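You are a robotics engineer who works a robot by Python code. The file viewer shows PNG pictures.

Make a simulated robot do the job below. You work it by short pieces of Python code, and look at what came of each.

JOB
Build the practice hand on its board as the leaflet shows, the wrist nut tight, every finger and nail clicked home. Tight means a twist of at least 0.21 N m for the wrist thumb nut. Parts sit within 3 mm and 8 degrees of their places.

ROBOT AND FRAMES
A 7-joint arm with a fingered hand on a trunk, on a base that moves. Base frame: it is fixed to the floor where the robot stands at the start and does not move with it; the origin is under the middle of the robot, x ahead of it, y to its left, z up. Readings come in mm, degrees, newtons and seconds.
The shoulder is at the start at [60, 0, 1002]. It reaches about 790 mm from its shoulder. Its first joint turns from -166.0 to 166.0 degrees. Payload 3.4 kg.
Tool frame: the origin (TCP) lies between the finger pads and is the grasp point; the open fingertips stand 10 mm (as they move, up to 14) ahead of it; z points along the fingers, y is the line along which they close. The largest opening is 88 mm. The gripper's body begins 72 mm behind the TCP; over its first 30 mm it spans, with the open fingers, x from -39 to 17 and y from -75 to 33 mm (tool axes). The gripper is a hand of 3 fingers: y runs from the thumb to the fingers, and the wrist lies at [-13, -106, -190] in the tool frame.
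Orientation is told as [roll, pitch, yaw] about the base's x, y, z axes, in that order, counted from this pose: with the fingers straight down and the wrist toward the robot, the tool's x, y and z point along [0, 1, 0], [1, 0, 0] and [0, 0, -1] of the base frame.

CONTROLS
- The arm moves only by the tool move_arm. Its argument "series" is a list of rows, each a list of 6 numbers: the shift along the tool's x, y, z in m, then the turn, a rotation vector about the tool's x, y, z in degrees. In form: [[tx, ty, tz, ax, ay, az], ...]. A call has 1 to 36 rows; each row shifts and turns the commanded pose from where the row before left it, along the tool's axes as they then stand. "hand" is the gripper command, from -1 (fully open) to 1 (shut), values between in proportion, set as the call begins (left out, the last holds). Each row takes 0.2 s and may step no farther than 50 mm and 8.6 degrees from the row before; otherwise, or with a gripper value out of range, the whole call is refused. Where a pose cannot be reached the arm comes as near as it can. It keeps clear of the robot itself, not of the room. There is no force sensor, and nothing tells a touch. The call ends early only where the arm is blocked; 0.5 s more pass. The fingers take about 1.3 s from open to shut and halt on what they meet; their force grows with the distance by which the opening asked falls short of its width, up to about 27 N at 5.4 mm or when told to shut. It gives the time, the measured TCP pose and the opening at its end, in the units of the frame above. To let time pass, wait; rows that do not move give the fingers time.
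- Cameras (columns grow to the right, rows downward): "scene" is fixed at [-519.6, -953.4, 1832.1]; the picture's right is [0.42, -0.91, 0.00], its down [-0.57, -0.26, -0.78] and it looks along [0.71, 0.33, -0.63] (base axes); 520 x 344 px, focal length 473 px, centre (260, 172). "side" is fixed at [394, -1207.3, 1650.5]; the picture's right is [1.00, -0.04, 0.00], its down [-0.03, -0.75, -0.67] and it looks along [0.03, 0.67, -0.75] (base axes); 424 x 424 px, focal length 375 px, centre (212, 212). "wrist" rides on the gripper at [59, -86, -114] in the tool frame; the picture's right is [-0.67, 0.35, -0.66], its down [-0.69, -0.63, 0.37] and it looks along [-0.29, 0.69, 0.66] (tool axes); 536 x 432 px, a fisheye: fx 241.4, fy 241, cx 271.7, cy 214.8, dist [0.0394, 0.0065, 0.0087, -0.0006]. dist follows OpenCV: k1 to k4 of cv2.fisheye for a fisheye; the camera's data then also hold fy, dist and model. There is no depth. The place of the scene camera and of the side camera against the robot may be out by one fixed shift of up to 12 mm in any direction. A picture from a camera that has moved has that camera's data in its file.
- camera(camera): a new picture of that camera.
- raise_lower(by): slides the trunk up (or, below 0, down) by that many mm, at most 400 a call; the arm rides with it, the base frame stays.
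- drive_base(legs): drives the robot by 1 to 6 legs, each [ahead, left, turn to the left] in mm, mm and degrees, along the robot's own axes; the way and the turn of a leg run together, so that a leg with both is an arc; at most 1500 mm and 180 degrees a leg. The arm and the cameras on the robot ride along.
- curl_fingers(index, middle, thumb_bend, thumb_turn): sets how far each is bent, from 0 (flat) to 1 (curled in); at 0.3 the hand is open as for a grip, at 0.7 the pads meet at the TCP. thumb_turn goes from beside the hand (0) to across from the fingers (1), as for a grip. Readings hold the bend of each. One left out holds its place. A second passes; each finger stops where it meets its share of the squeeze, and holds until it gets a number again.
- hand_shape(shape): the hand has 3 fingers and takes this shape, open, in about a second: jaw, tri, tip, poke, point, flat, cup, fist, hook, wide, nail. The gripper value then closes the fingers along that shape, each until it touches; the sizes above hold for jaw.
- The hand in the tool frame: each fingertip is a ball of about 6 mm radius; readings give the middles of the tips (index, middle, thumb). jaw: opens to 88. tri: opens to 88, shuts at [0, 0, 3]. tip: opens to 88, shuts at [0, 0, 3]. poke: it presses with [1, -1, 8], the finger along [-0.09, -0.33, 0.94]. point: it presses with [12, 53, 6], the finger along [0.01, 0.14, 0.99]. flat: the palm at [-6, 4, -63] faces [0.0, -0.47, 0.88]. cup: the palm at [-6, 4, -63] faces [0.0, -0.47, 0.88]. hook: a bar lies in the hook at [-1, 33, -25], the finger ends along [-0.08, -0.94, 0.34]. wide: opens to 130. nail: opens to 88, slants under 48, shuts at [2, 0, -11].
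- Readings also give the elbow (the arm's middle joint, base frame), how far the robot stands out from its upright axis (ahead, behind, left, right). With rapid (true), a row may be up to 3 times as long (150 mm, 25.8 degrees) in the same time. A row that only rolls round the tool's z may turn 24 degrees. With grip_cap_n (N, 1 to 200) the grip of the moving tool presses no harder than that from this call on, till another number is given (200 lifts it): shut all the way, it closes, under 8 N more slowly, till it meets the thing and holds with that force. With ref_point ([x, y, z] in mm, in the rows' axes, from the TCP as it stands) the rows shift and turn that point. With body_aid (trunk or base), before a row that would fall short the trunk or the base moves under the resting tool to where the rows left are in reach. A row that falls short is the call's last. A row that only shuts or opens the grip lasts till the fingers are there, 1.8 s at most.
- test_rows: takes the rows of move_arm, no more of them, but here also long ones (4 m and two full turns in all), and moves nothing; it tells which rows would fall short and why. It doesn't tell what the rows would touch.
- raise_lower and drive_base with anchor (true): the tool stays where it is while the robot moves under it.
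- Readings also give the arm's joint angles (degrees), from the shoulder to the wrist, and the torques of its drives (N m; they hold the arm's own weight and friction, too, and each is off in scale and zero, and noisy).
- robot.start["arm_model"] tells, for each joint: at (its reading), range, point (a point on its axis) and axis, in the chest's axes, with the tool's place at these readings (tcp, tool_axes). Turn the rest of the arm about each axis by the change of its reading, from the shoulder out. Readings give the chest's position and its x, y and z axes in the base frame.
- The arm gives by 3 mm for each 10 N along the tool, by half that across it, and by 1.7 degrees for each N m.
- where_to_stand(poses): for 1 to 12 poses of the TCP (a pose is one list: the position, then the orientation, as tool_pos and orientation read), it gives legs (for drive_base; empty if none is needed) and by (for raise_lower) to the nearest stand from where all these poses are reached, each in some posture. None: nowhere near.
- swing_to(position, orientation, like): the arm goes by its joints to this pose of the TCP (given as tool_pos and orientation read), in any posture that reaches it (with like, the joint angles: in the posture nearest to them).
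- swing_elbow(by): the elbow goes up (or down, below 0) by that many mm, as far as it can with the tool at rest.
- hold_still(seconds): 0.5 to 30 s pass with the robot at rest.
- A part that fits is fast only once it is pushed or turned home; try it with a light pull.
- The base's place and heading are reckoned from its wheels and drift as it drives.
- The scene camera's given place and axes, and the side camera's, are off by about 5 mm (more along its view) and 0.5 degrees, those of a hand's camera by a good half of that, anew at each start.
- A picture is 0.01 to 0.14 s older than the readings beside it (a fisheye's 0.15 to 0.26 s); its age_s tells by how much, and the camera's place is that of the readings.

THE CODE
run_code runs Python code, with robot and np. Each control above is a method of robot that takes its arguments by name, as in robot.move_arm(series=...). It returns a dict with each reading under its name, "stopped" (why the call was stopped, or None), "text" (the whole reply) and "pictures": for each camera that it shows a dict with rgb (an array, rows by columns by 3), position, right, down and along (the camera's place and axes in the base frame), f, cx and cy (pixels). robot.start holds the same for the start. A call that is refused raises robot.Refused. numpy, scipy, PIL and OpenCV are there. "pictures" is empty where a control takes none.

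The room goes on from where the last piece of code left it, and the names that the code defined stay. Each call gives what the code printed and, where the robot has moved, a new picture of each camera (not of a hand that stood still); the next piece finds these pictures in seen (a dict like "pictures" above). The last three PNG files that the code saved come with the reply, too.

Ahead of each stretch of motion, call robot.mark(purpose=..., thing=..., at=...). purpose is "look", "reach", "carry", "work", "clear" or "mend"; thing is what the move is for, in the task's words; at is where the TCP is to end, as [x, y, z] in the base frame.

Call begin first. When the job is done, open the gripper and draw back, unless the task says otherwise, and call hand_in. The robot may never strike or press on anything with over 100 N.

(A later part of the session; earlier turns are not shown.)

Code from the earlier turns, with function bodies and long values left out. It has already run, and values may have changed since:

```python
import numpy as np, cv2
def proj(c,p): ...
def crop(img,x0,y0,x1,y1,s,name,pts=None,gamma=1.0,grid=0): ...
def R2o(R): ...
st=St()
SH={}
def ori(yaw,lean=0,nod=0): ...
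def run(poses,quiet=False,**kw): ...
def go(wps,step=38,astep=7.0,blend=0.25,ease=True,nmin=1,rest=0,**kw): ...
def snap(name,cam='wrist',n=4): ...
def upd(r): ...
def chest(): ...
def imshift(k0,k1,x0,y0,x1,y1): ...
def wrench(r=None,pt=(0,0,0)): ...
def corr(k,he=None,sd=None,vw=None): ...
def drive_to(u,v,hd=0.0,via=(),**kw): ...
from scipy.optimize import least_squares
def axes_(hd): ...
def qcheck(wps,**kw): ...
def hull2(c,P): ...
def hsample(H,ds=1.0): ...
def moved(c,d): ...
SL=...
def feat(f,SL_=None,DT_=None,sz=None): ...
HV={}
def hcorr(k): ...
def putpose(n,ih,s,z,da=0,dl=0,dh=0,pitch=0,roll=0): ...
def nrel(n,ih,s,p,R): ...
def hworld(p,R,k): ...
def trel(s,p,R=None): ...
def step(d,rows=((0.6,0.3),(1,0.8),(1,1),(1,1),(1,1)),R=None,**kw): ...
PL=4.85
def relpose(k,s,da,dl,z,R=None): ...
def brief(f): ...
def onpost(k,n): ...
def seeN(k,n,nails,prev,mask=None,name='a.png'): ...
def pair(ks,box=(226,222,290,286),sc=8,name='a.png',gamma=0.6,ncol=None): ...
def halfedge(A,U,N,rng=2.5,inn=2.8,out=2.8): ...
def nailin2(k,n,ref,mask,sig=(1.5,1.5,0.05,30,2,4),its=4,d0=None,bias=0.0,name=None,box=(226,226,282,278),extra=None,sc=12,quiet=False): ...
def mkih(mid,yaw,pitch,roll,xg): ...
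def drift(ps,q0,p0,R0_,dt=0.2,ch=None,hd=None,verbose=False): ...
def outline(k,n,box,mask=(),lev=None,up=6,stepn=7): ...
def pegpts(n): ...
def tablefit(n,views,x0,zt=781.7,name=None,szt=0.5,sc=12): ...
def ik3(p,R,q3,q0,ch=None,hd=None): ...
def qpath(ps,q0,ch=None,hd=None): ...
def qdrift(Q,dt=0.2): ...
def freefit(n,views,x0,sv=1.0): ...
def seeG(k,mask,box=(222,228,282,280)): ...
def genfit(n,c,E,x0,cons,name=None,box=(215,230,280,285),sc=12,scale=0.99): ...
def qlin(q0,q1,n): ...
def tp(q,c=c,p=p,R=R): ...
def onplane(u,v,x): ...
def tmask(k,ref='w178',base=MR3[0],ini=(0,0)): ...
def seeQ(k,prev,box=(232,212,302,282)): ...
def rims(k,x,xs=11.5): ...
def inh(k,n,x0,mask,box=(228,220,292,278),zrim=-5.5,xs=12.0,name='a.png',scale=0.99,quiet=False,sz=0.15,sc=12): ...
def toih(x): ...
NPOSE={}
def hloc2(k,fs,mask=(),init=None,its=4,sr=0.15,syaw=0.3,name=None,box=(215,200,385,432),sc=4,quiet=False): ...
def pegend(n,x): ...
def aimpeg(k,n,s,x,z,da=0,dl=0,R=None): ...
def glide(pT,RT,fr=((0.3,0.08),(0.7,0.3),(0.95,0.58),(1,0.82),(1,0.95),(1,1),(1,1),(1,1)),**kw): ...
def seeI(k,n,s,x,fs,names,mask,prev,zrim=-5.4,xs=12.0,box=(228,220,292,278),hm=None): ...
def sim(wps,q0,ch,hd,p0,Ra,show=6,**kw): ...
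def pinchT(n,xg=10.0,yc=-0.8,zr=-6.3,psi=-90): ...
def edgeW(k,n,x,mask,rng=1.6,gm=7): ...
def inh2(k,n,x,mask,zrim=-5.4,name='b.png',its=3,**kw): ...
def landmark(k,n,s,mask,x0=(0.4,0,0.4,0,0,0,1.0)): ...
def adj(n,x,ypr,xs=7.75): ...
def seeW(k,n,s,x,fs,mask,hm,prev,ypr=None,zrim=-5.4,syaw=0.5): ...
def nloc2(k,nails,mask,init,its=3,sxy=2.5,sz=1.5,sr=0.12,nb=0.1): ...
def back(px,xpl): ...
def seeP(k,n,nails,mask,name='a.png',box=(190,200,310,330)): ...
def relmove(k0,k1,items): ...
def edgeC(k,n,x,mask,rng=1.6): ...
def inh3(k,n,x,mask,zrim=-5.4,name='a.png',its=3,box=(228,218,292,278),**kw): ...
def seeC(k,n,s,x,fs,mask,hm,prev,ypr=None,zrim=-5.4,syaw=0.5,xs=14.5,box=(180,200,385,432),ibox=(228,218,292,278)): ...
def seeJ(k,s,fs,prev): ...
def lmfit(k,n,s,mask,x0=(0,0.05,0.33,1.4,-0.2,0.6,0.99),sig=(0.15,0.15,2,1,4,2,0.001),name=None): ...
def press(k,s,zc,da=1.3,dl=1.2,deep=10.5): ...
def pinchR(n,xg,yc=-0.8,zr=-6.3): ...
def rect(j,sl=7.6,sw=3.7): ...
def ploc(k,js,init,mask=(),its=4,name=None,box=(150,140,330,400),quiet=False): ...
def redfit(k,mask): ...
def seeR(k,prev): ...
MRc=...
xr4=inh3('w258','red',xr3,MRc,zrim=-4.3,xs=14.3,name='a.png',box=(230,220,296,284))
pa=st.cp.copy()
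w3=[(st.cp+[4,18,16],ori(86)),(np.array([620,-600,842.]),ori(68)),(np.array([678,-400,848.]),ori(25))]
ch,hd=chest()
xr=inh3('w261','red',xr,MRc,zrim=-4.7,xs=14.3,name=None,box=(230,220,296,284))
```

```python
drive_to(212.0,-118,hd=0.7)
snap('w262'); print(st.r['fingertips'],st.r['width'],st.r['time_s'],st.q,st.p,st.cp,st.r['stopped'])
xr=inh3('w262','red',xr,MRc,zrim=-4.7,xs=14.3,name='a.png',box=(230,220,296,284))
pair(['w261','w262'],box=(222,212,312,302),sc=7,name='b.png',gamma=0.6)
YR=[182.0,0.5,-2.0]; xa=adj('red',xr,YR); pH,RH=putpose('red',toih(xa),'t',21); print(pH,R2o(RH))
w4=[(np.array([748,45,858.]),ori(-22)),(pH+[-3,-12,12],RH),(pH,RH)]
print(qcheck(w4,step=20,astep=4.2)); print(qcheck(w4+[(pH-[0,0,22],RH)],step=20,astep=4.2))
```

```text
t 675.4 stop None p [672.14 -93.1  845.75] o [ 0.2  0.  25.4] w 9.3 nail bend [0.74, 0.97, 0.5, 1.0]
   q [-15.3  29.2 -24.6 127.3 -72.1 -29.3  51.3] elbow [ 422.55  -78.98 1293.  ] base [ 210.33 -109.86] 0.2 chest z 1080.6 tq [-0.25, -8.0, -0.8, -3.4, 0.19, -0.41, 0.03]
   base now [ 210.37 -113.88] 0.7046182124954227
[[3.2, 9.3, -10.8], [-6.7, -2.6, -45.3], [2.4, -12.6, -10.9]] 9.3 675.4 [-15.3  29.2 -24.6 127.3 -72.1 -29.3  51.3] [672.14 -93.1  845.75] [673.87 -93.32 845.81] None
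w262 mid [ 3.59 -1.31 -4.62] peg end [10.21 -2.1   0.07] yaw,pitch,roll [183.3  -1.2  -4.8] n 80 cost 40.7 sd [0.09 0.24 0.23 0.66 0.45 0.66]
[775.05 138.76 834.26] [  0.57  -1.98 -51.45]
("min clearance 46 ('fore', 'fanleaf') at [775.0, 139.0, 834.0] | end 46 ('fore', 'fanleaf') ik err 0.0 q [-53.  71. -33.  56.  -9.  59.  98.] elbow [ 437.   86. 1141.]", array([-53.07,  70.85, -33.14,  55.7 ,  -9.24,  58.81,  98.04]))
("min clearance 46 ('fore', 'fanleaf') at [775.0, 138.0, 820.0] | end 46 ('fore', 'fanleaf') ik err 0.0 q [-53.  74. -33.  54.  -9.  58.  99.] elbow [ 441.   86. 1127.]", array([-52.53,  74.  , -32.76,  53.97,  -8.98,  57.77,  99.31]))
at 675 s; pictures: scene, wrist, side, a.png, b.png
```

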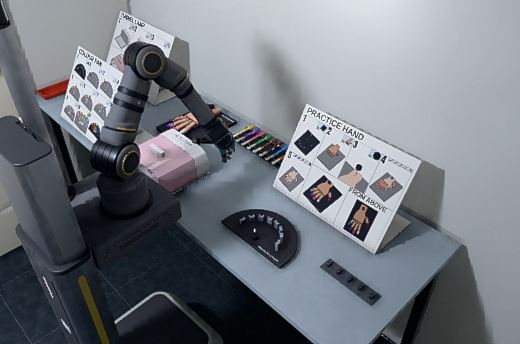

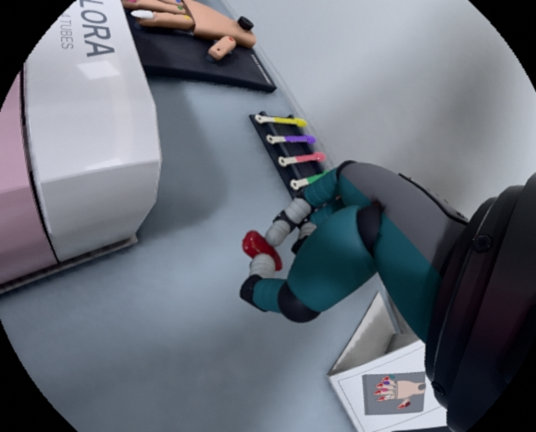

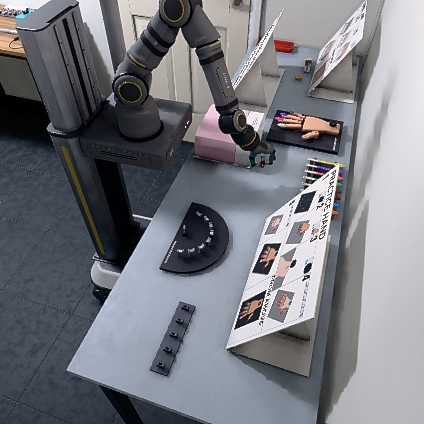

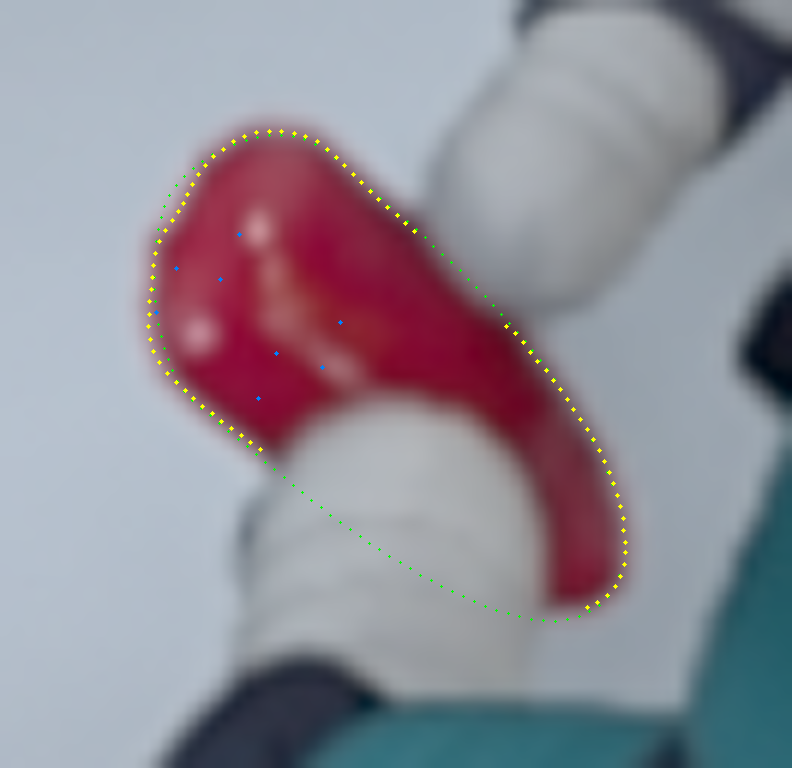

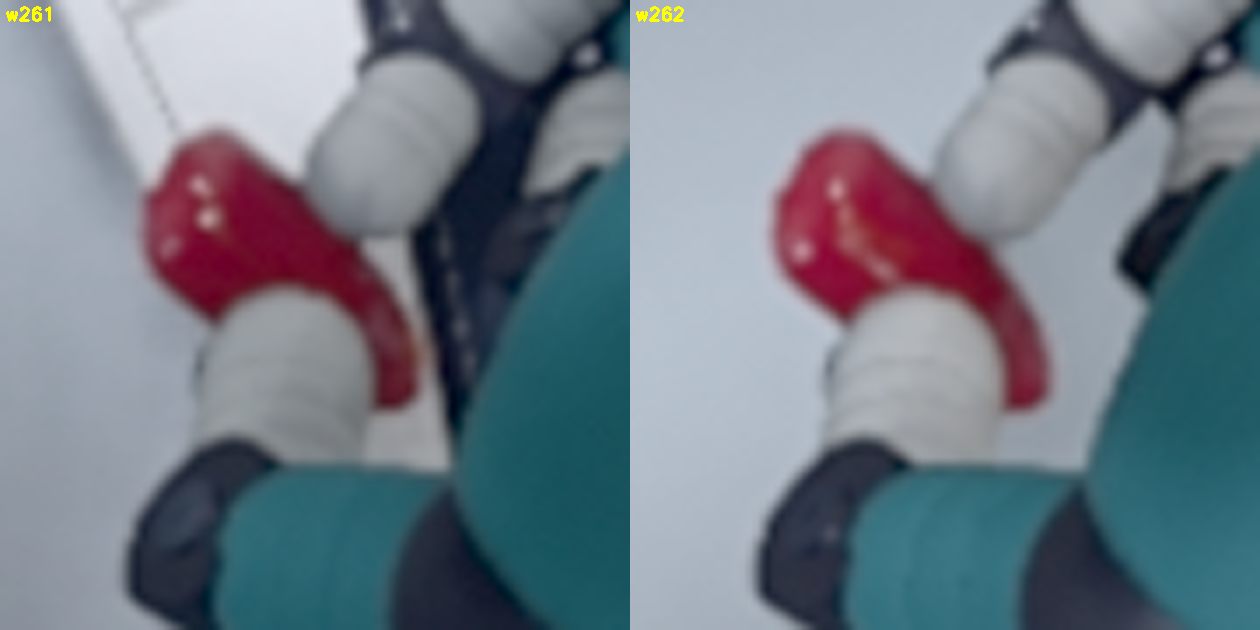

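```python
go(w4[:1],step=20,astep=4.2,quiet=True)
print(st.r['fingertips'],st.r['width'],st.r['time_s'],st.q,st.p-st.cp,st.r['stopped'])
snap('w263'); s_,q_=qcheck(w4[1:],step=20,astep=4.2); print(s_)
HV['w263']=np.zeros(6); c=hcorr('w263'); pts=np.vstack([proj(c,feat(f)[0]) for f in ('st','di','dm','dt','dr')]+[hsample(hull2(c,NPOSE[s][1]),2)[0] for s in 'mri'])
print(pts.min(0),pts.max(0)); crop(SH['w263']['rgb']*1.0,0,60,300,330,3,'a.png',gamma=0.7,grid=20,pts=pts)
```

```text
[[3.2, 9.3, -10.8], [-6.7, -2.6, -45.3], [2.4, -12.6, -10.9]] 9.1 678.3 [-54.8  45.3 -36.2 101.5 -16.3  17.2  70. ] [-2.84  1.5   0.05] None
min clearance 44 ('fore', 'fanleaf') at [775.0, 139.0, 834.0] | end 44 ('fore', 'fanleaf') ik err 0.0 q [-55.  72. -37.  56.  -5.  59.  96.] elbow [ 434.   90. 1138.]
[-156.65  110.18] [115.92 311.27]
at 678 s; pictures: scene, wrist, side, a.png
```

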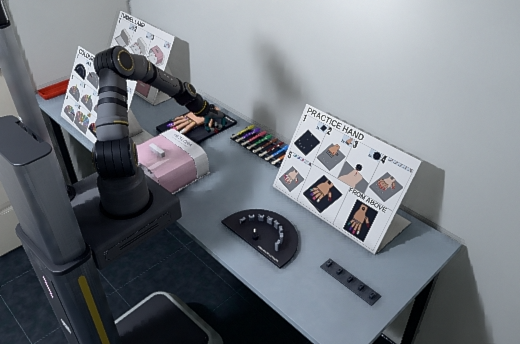

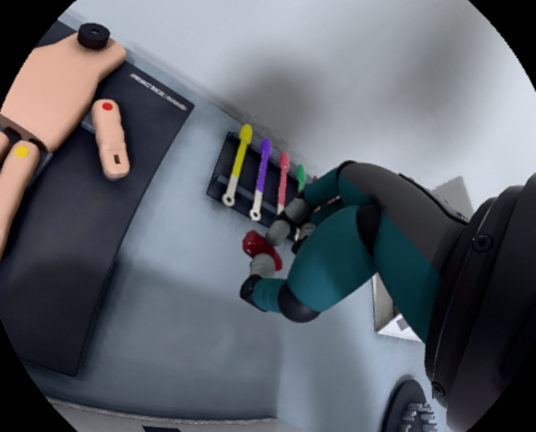

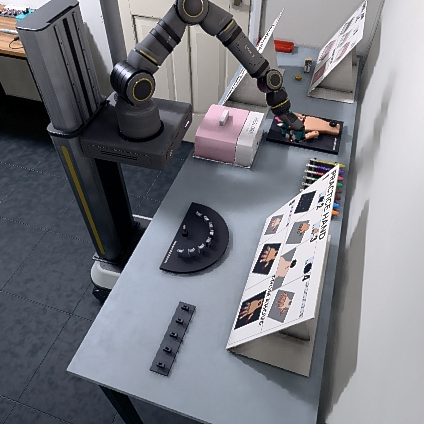

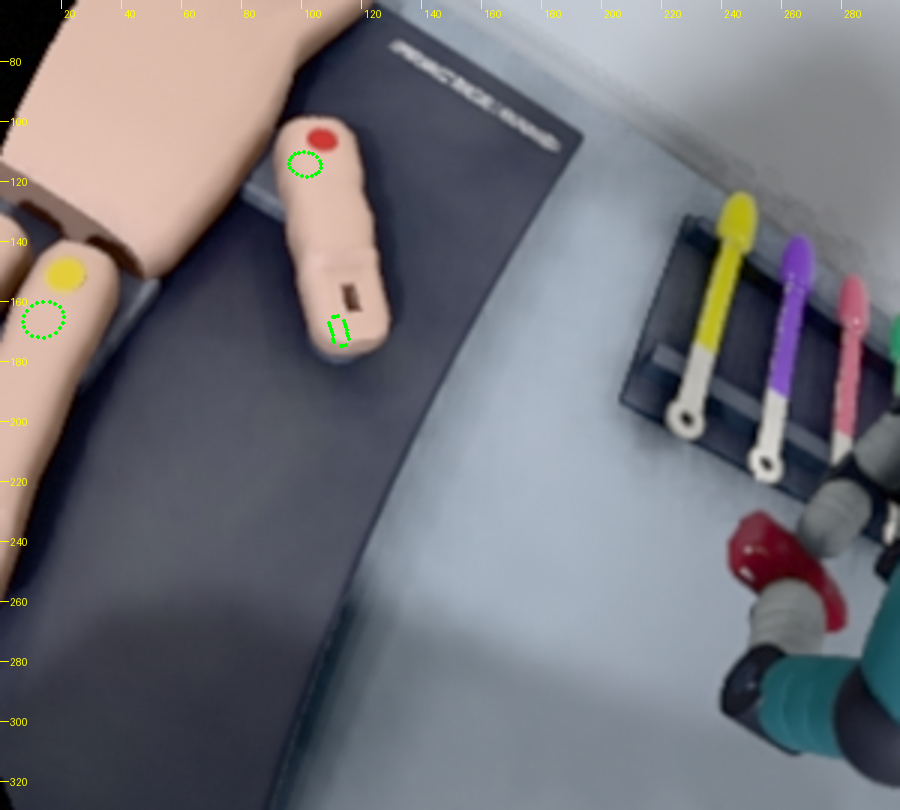

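```python
k='w263'; c0=corr(k); obs={'st':(116.3,159),'dt':(107,106.3),'di':(21.3,151)}
f=lambda d:np.r_[np.concatenate([np.asarray(proj(moved(c0,d),feat(n)[0].mean(0)[None]))[0]-np.array(o) for n,o in obs.items()]),d/[20,20,5,0.2,0.2,0.7]]
d0=least_squares(f,np.zeros(6)).x; print(d0.round(2),f(d0).round(1))
p,R=hloc2(k,['st','dt','di'],init=d0,syaw=0.7,name='c.png',box=(0,80,150,200),sc=6); print(p-st.cp)
pH,RH=putpose('red',toih(adj('red',xr,YR)),'t',21); pc,Rc=hworld(pH,RH,k); print(pc,R2o(Rc))
w5=[(pc+[-4,-14,12],Rc),(pc,Rc)]; print(qcheck(w5,step=20,astep=4.2))
```

```text
[-8.48 -2.07  0.32 -0.02 -0.02  0.68] [ 0.2 -0.3 -0.4 -0.5  0.2  0.7 -0.4 -0.1  0.1 -0.1 -0.1  1. ]
hloc w263 [-7.33 -2.46  0.04  0.05 -0.13  1.21] rms 0.52 sd [0.32 0.19 0.43 0.15 0.14 0.11] tool [739.81  43.86 857.95] [  0.11  -0.03 -20.5 ] [20, 20, 20]
[-8.19 -1.14 -0.05]
[783.25 139.9  834.31] [  0.51  -1.94 -52.95]
("min clearance 48 ('fore', 'fanleaf') at [783.0, 140.0, 834.0] | end 48 ('fore', 'fanleaf') ik err 0.0 q [-52.  75. -37.  50.  -4.  62.  96.] elbow [ 443.   85. 1126.]", array([-52.36,  74.54, -36.63,  49.67,  -4.28,  62.14,  96.44]))
at 678 s; pictures: c.png
```

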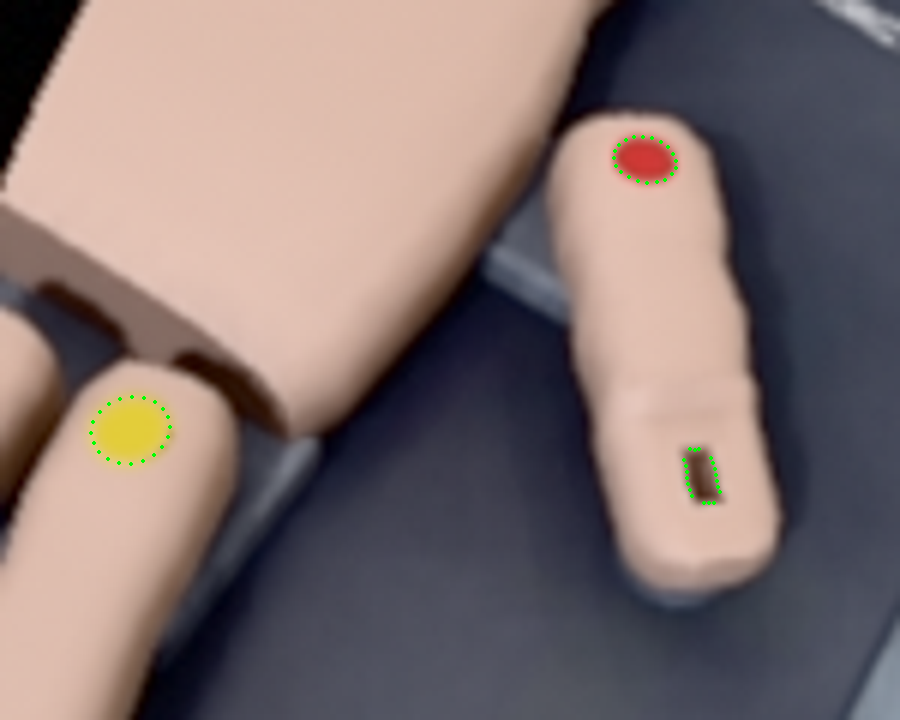

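```python
w5=[(pc+[-4,-14,12]+[2,-0.7,0],Rc),(pc+[2,-0.7,0],Rc)]
go(w5,step=20,astep=4.2,quiet=True,rest=2)
snap('w264'); print(st.r['fingertips'],st.r['width'],st.r['time_s'],st.q,st.p-st.cp,st.r['stopped'])
HV['w264']=HV['w263']+[-2,0.7,0,0,0,0]; c=hcorr('w264'); pts=np.vstack([proj(c,feat(f)[0]) for f in ('st','di','dm','dt','dr')])
crop(SH['w264']['rgb']*1.0,40,140,320,400,3,'a.png',gamma=0.7,grid=20,pts=pts)
```

```text
[[3.2, 9.3, -10.8], [-6.7, -2.6, -45.3], [2.4, -12.6, -10.9]] 9.1 680.8 [-52.4  74.6 -37.1  49.6  -3.8  61.8  96.1] [-3.21  0.29  1.64] None
at 681 s; pictures: scene, wrist, side, a.png
```

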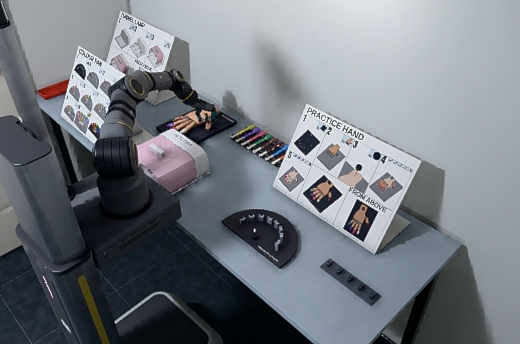

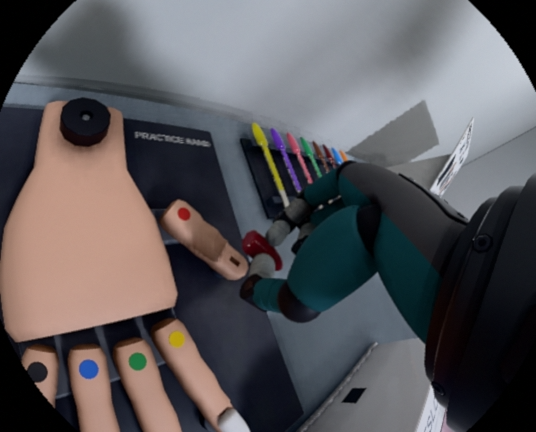

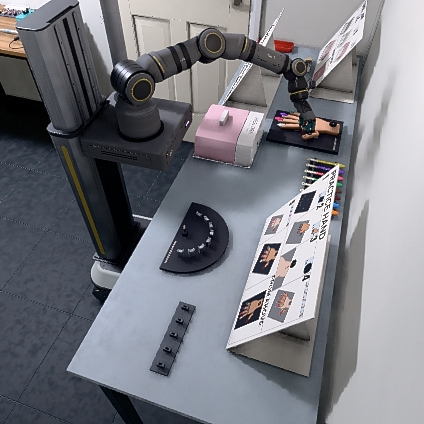

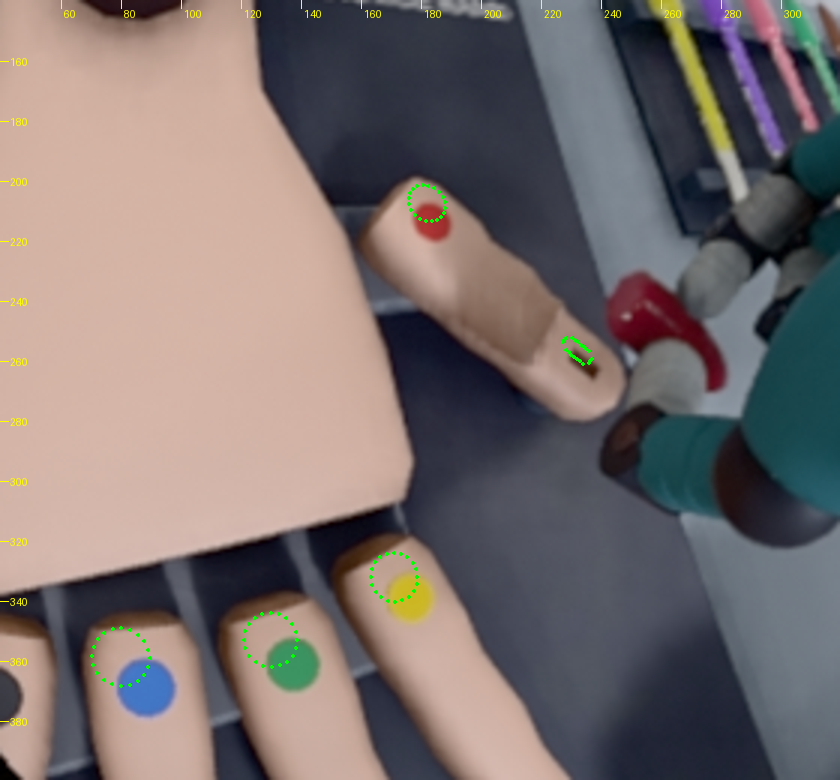

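```python
k='w264'; c0=corr(k); obs={'st':(234,260.5),'dt':(183.5,213.7),'di':(176.3,339),'dm':(137,361),'dr':(88.3,369)}
d0=least_squares(f,HV[k]).x; print(d0.round(2),f(d0).round(1))
FT=['st','dt','di','dm','dr']
for fs in (FT[1:],FT):
    p,R=hloc2(k,fs,init=d0,syaw=1.0,name='c.png',box=(60,180,300,400),sc=4); print(trel('t',p),p-st.cp)
xr=inh3(k,'red',xr,MRc,zrim=-4.7,xs=14.3,name='a.png',box=(230,220,296,284))
print('PEG END',trel('t',p+R@pegend('red',xr)),'nail',nrel('red',toih(xr),'t',p,R))
crop(SH[k]['rgb']*1.0,215,235,260,285,18,'b.png',gamma=0.6,grid=5,pts=proj(hcorr(k),feat('st')[0]))
```

```text
[-6.44 -0.44  1.16  0.01  0.01 -0.1 ] [ 0.   0.4 -0.1 -0.2  0.3 -0.3  0.   0.1 -0.1 -0.  -0.3 -0.   0.2  0.   0.  -0.1]
hloc w264 [-6.36 -0.34  1.1  -0.05 -0.04 -0.01] rms 0.67 sd [0.07 0.05 0.17 0.15 0.13 0.05] tool [778.82 139.68 836.18] [  0.76  -2.06 -52.73] [20, 20, 20, 20]
[-6.68 -3.25 18.12] [-6.43  0.48  1.87]
hloc w264 [-6.35 -0.34  1.09 -0.05 -0.05 -0.01] rms 0.61 sd [0.06 0.04 0.09 0.11 0.12 0.04] tool [778.82 139.68 836.17] [  0.77  -2.06 -52.73] [20, 20, 20, 20, 20]
[-6.68 -3.26 18.1 ] [-6.42  0.48  1.85]
w264 mid [ 3.68 -1.1  -4.57] peg end [10.22 -1.84  0.25] yaw,pitch,roll [183.2  -0.2  -4.4] n 80 cost 41.5 sd [0.1  0.24 0.25 0.59 0.46 0.75]
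PEG END [ 3.63 -2.01 17.93] nail [ 3.56 -2.2  22.77 -0.06 -0.84 -2.3 ]
at 681 s; pictures: c.png, a.png, b.png
```

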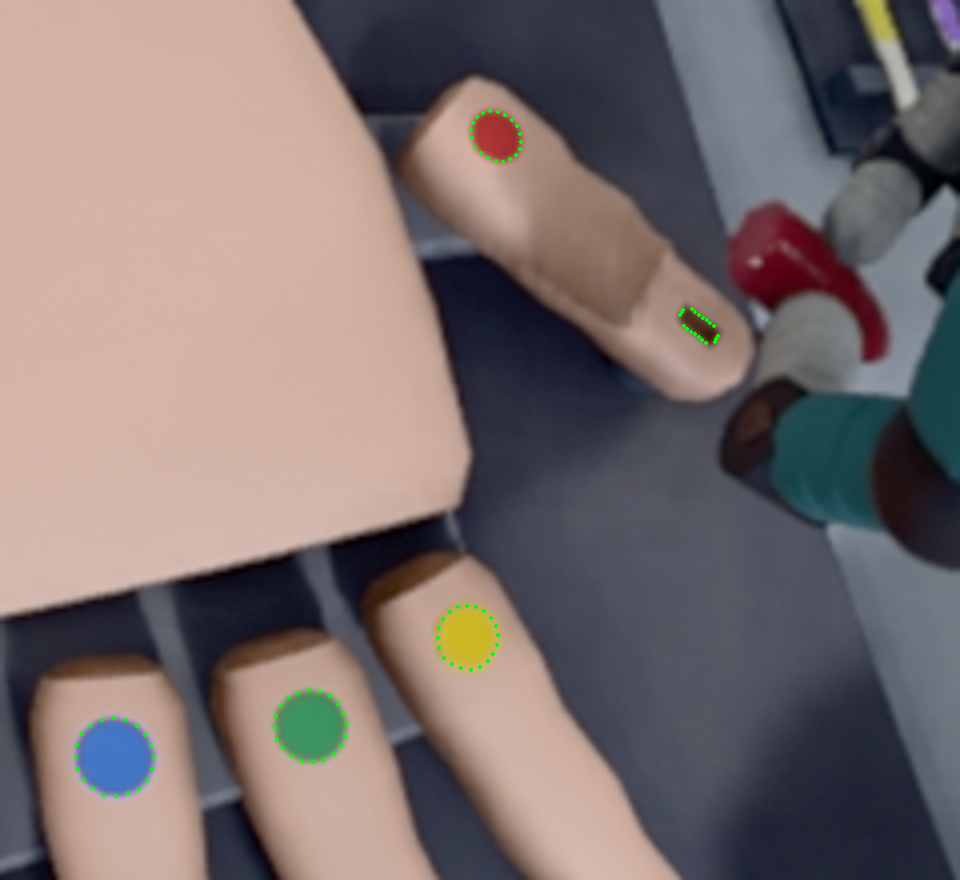

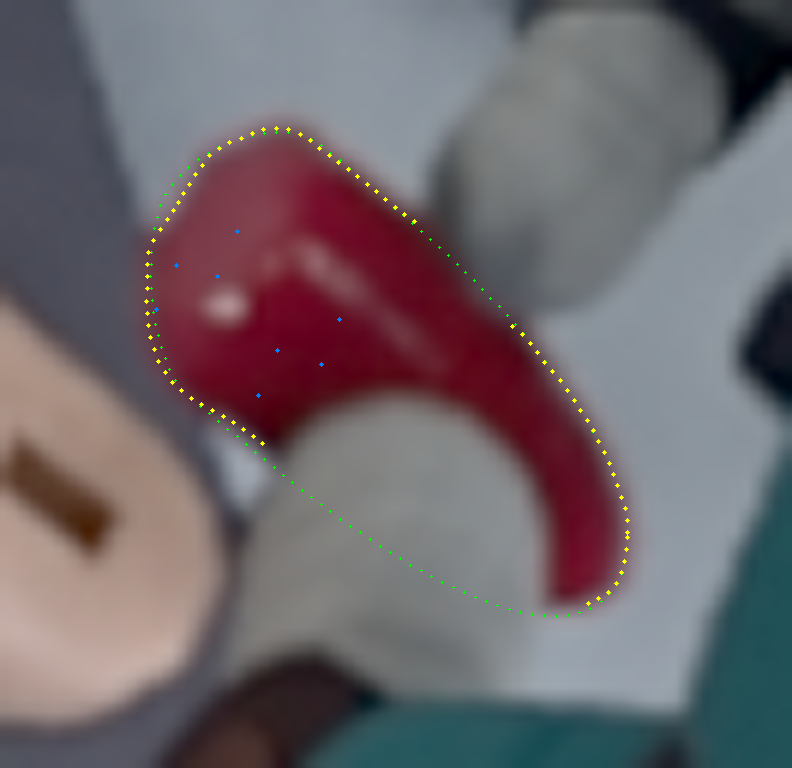

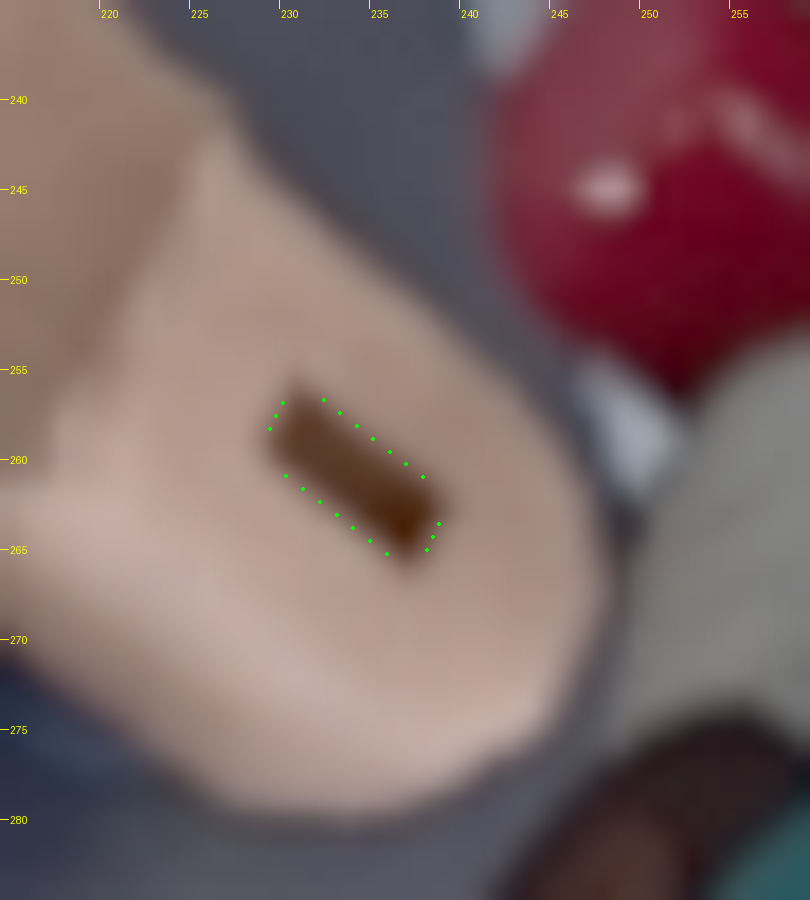

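```python
at_,lt_=axes_(SL['t'][1])
def truered(x):
    y=adj('red',x,[x[3]-1.4,x[4]+1.4,x[5]+2.8]); e=pegend('red',x)+[-0.33,0.55,0]-pegend('red',y); y[:3]+=e*[1,-1,-1]; return y
xa=truered(xr); print(pegend('red',xa),xa[3:].round(1))
pP,RP=putpose('red',toih(xa),'t',PL+2.4); pc,Rc=hworld(pP,RP,'w264'); print(pc-st.cp,R2o(Rc),qcheck([(pc-[0,0,8],Rc)]))
glide(pc,Rc,fr=((0.35,0.12),(0.75,0.38),(1,0.66),(1,0.88),(1,1),(1,1),(1,1)))
def seeRT(k,prev):
    global xr
    snap(k); print(st.r['fingertips'],st.r['width'],'read-cmd',np.round(st.p-st.cp,1),'F',wrench()[0].round(1),'t',st.r['time_s'])
    xr=inh3(k,'red',xr,MRc,zrim=-4.7,xs=14.3,name='a.png',box=(230,220,296,284))
    p,R=hloc2(k,['dt','di','dm','dr'],init=HV[prev],syaw=0.5,name='c.png',box=(60,170,300,420),sc=3); y=truered(xr)
    print('PEG END',trel('t',p+R@pegend('red',y)),'fixed grip',trel('t',p+R@pegend('red',xa)),'nail',nrel('red',toih(y),'t',p,R),'located-cmd',(p-st.cp).round(1))
    pair([prev,k],box=(212,212,302,302),sc=7,name='b.png',gamma=0.6); return p,R
p,R=seeRT('w265','w264')
```

```text
[ 9.89 -1.29  0.25] [181.8   1.2  -1.6]
[ -3.95  -0.38 -15.64] [  1.01  -1.44 -51.45] ("min clearance 49 ('fore', 'fanleaf') at [781.0, 139.0, 811.0] | end 49 ('fore', 'fanleaf') ik err 0.0 q [-53.  76. -37.  52.  -4.  58.  97.] elbow [ 442.   88. 1119.]", array([-52.94,  76.  , -36.56,  52.02,  -3.68,  57.66,  96.78]))
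[[3.2, 9.3, -10.8], [-6.7, -2.6, -45.3], [2.4, -12.6, -10.9]] 9.1 read-cmd [-1.4  0.4  1.5] F [0.1 0.2 0.2] t 682.3
w265 mid [ 3.71 -1.21 -4.67] peg end [10.32 -1.75  0.07] yaw,pitch,roll [183.4  -0.9  -1.7] n 77 cost 16.7 sd [0.08 0.2  0.2  0.56 0.39 0.73]
hloc w265 [-5.11 -0.17  1.06 -0.14 -0.13 -0.05] rms 0.79 sd [0.06 0.03 0.18 0.17 0.14 0.05] tool [775.45 140.74 820.11] [  1.12  -1.54 -51.14] [20, 20, 20, 20]
PEG END [1.48 0.64 2.14] fixed grip [1.38 0.73 1.95] nail [ 1.42  0.87  6.98  0.3  -0.61  2.67] located-cmd [-5.8  1.9  1.4]
at 682 s; pictures: scene, wrist, side, a.png, c.png, b.png
```

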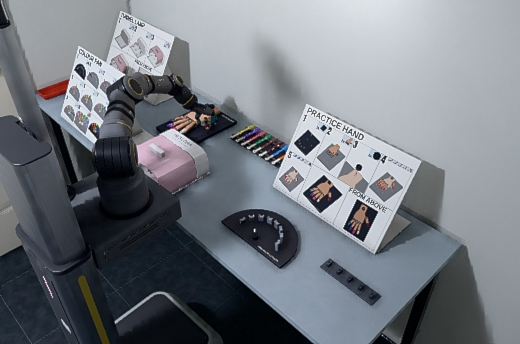

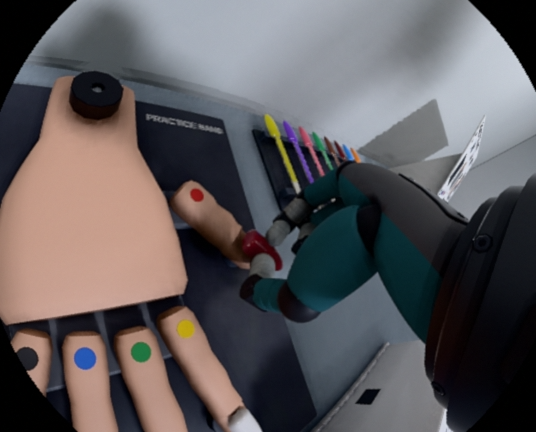

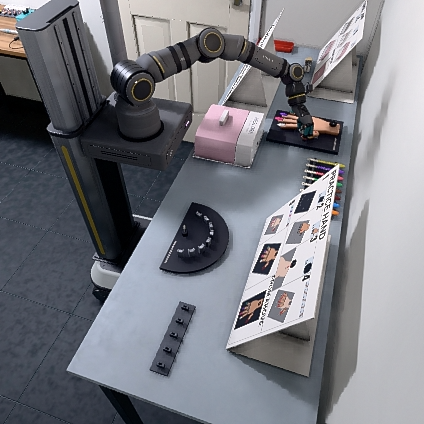

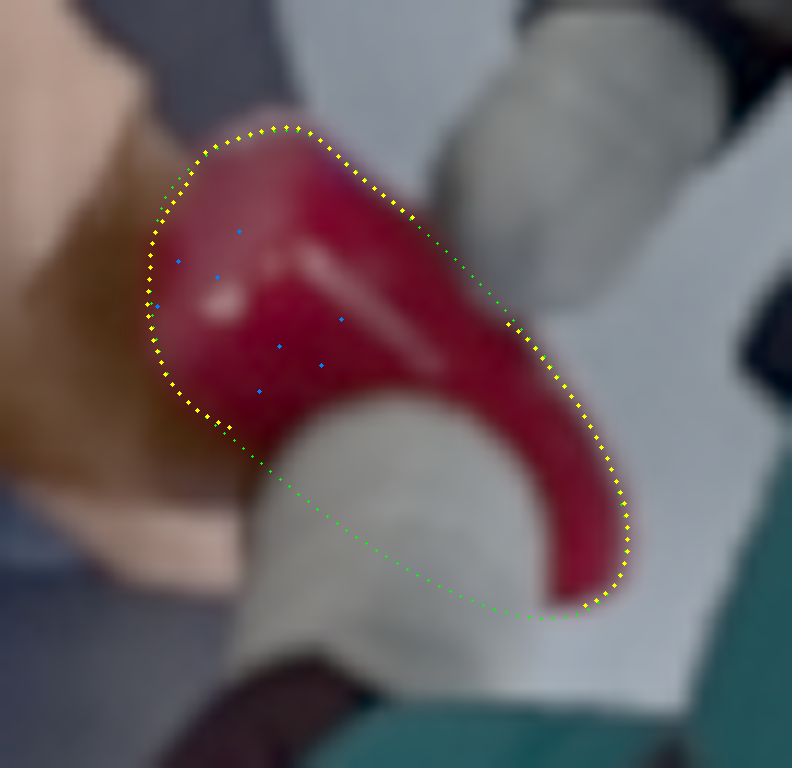

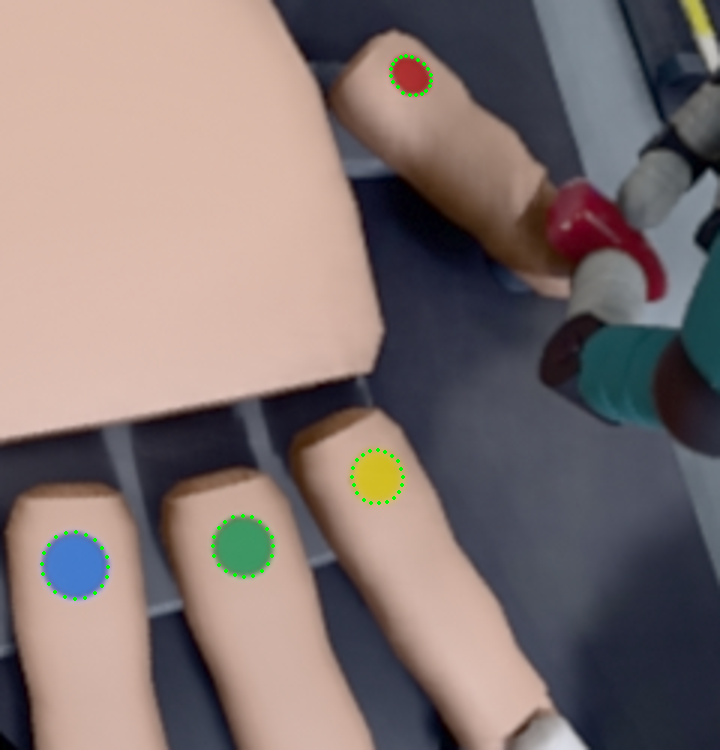

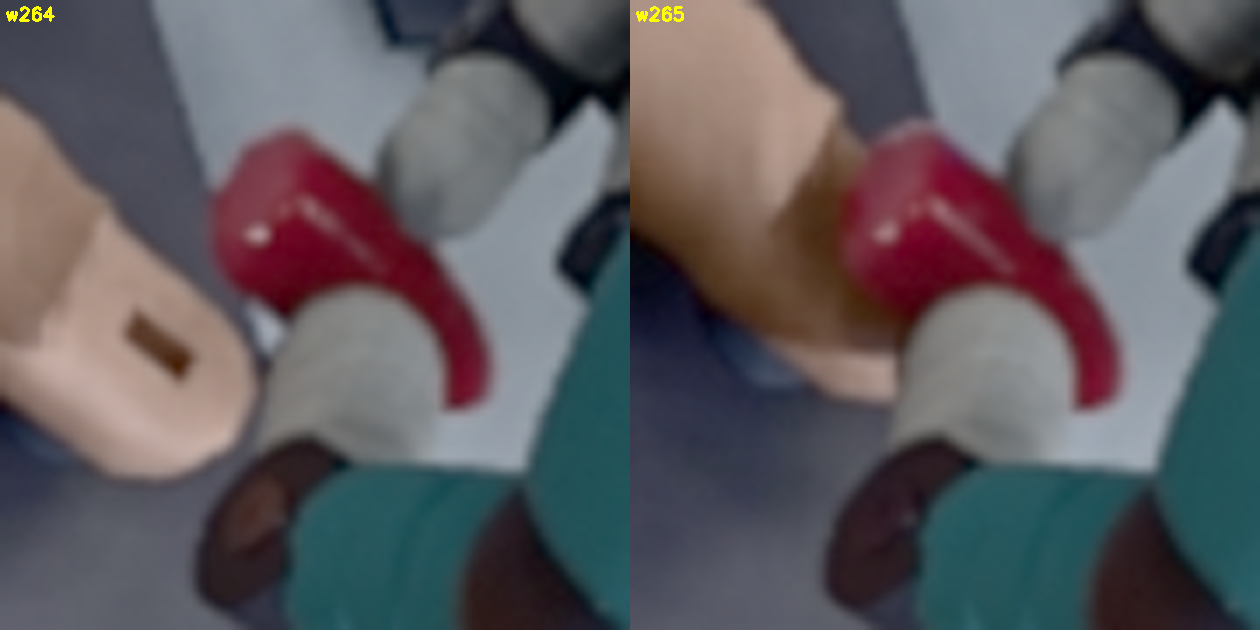

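```python
step(-1.45*at_-0.7*lt_+[0,0,-1.0],rows=((0.7,0.3),(1,0.75),(1,1),(1,1)))
p,R=seeRT('w266','w265')
```

```text
[[3.2, 9.3, -10.8], [-6.7, -2.6, -45.3], [2.4, -12.6, -10.9]] 9.1 read-cmd [-1.6  1.5  1.2] F [ 0.8  0.5 -0.5] t 683.2
w266 mid [ 3.68 -1.14 -4.66] peg end [10.32 -1.49  0.06] yaw,pitch,roll [182.6  -1.1  -0.4] n 76 cost 19.7 sd [0.08 0.23 0.21 0.66 0.41 0.8 ]
hloc w266 [-5.96  1.01  0.19 -0.13 -0.11  0.  ] rms 0.82 sd [0.07 0.03 0.18 0.17 0.13 0.05] tool [775.06 140.05 818.95] [  1.14  -1.58 -51.16] [20, 20, 20, 20]
PEG END [0.72 0.11 1.  ] fixed grip [0.63 0.46 0.8 ] nail [ 0.65  0.44  5.84 -0.44 -0.83  3.98] located-cmd [-5.6  2.7  1.3]
at 683 s; pictures: scene, wrist, side, a.png, c.png, b.png
```

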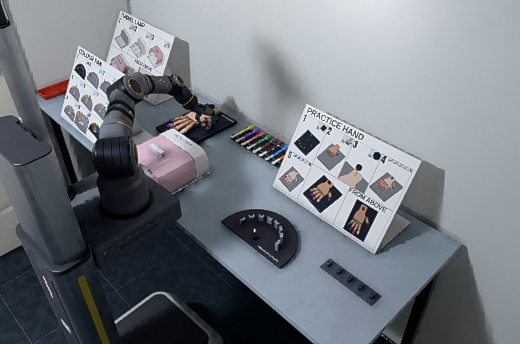

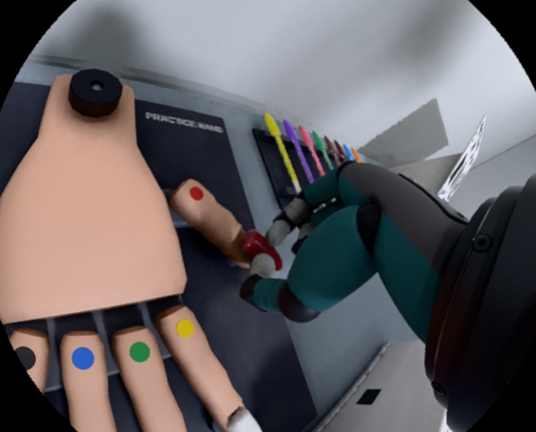

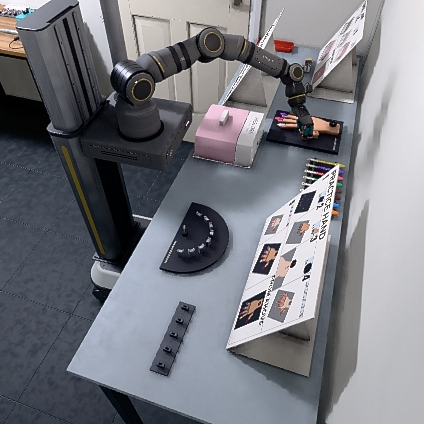

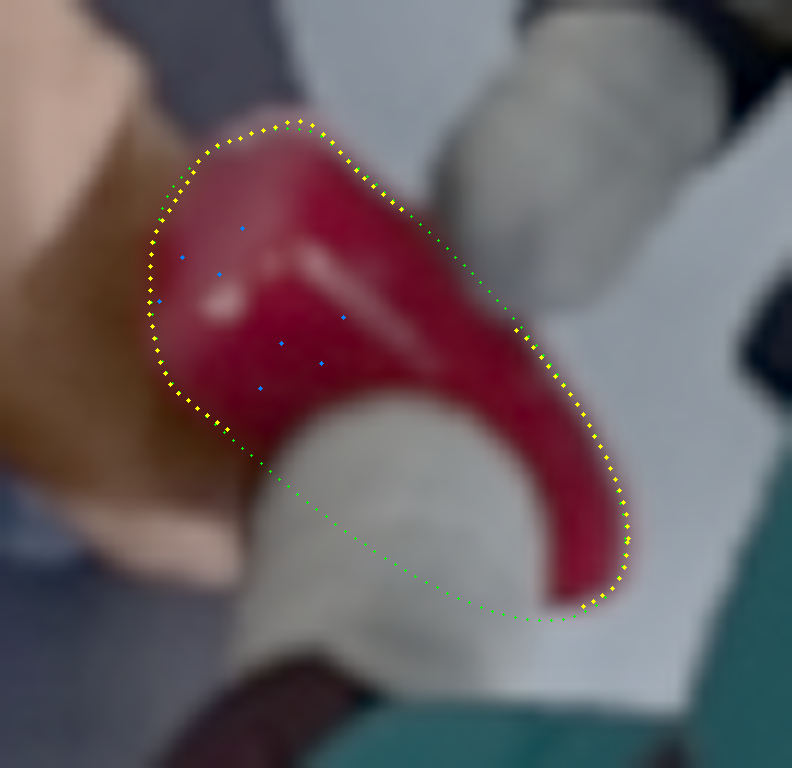

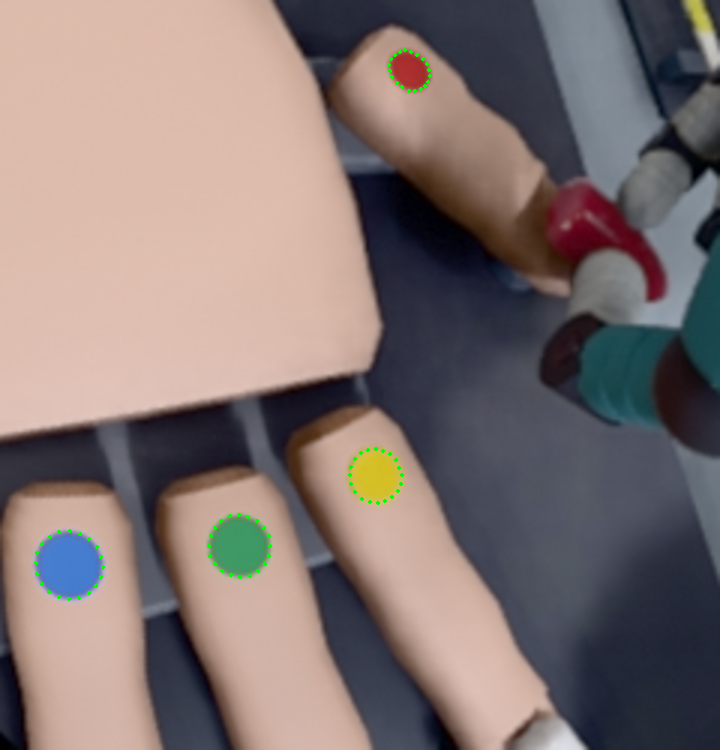

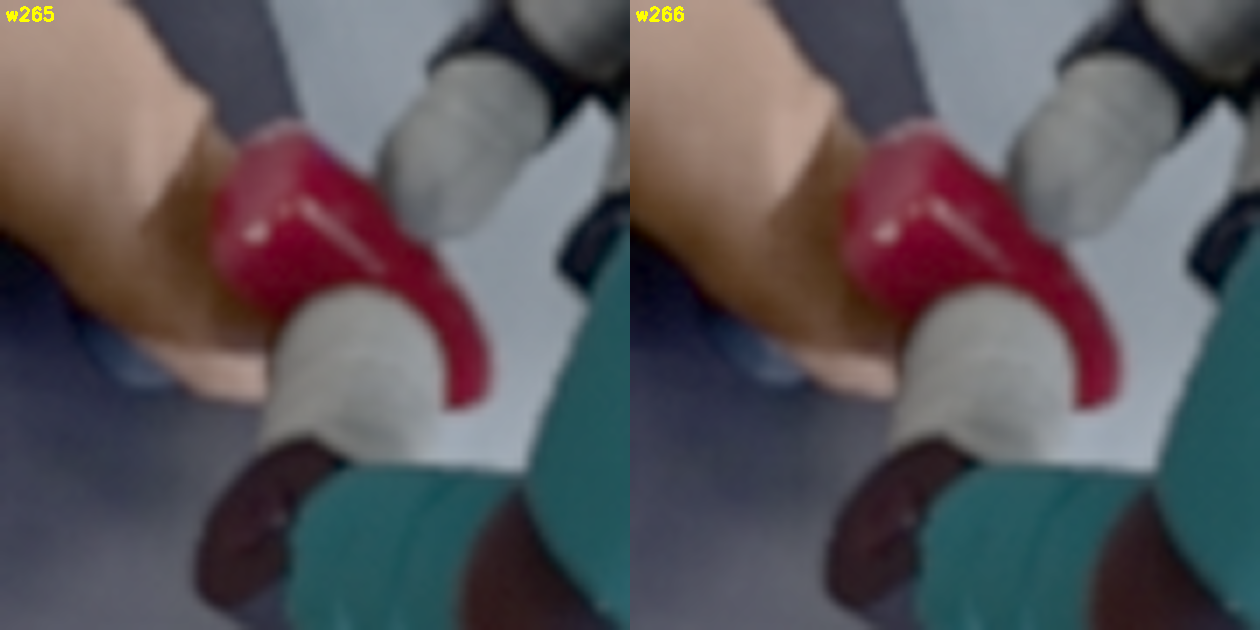

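```python
step(-0.6*at_-0.3*lt_+[0,0,-0.6],rows=((1,0.4),(1,1),(1,1)))
p,R=seeRT('w267','w266'); e=(trel('t',p+R@pegend('red',xa))+trel('t',p+R@pegend('red',truered(xr))))/2
if abs(e[0])<0.35 and abs(e[1])<0.35:
    step(-e[0]*0.5*at_-e[1]*0.5*lt_+[0,0,-2.4],rows=((1,0.3),(1,0.65),(1,1),(1,1)))
    p,R=seeRT('w268','w267')
```

```text
[[3.2, 9.3, -10.8], [-6.7, -2.6, -45.3], [2.4, -12.6, -10.9]] 9.1 read-cmd [-3.2 -0.3  0.9] F [ 1.1  1.  -0.1] t 684.0
w267 mid [ 3.71 -1.2  -4.68] peg end [10.33 -1.78  0.04] yaw,pitch,roll [183.5  -1.1  -2.1] n 77 cost 18.0 sd [0.08 0.2  0.2  0.56 0.39 0.75]
hloc w267 [-5.06  1.09  1.43 -0.14 -0.09 -0.02] rms 0.77 sd [0.07 0.03 0.19 0.17 0.13 0.04] tool [774.35 138.32 818.54] [  1.02  -1.59 -51.17] [20, 20, 20, 20]
PEG END [-0.93 -0.45  0.58] fixed grip [-1.03 -0.39  0.36] nail [-0.98 -0.25  5.42  0.42 -0.63  2.33] located-cmd [-6.   1.6  1.5]
at 684 s; pictures: scene, wrist, side, a.png, c.png, b.png
```

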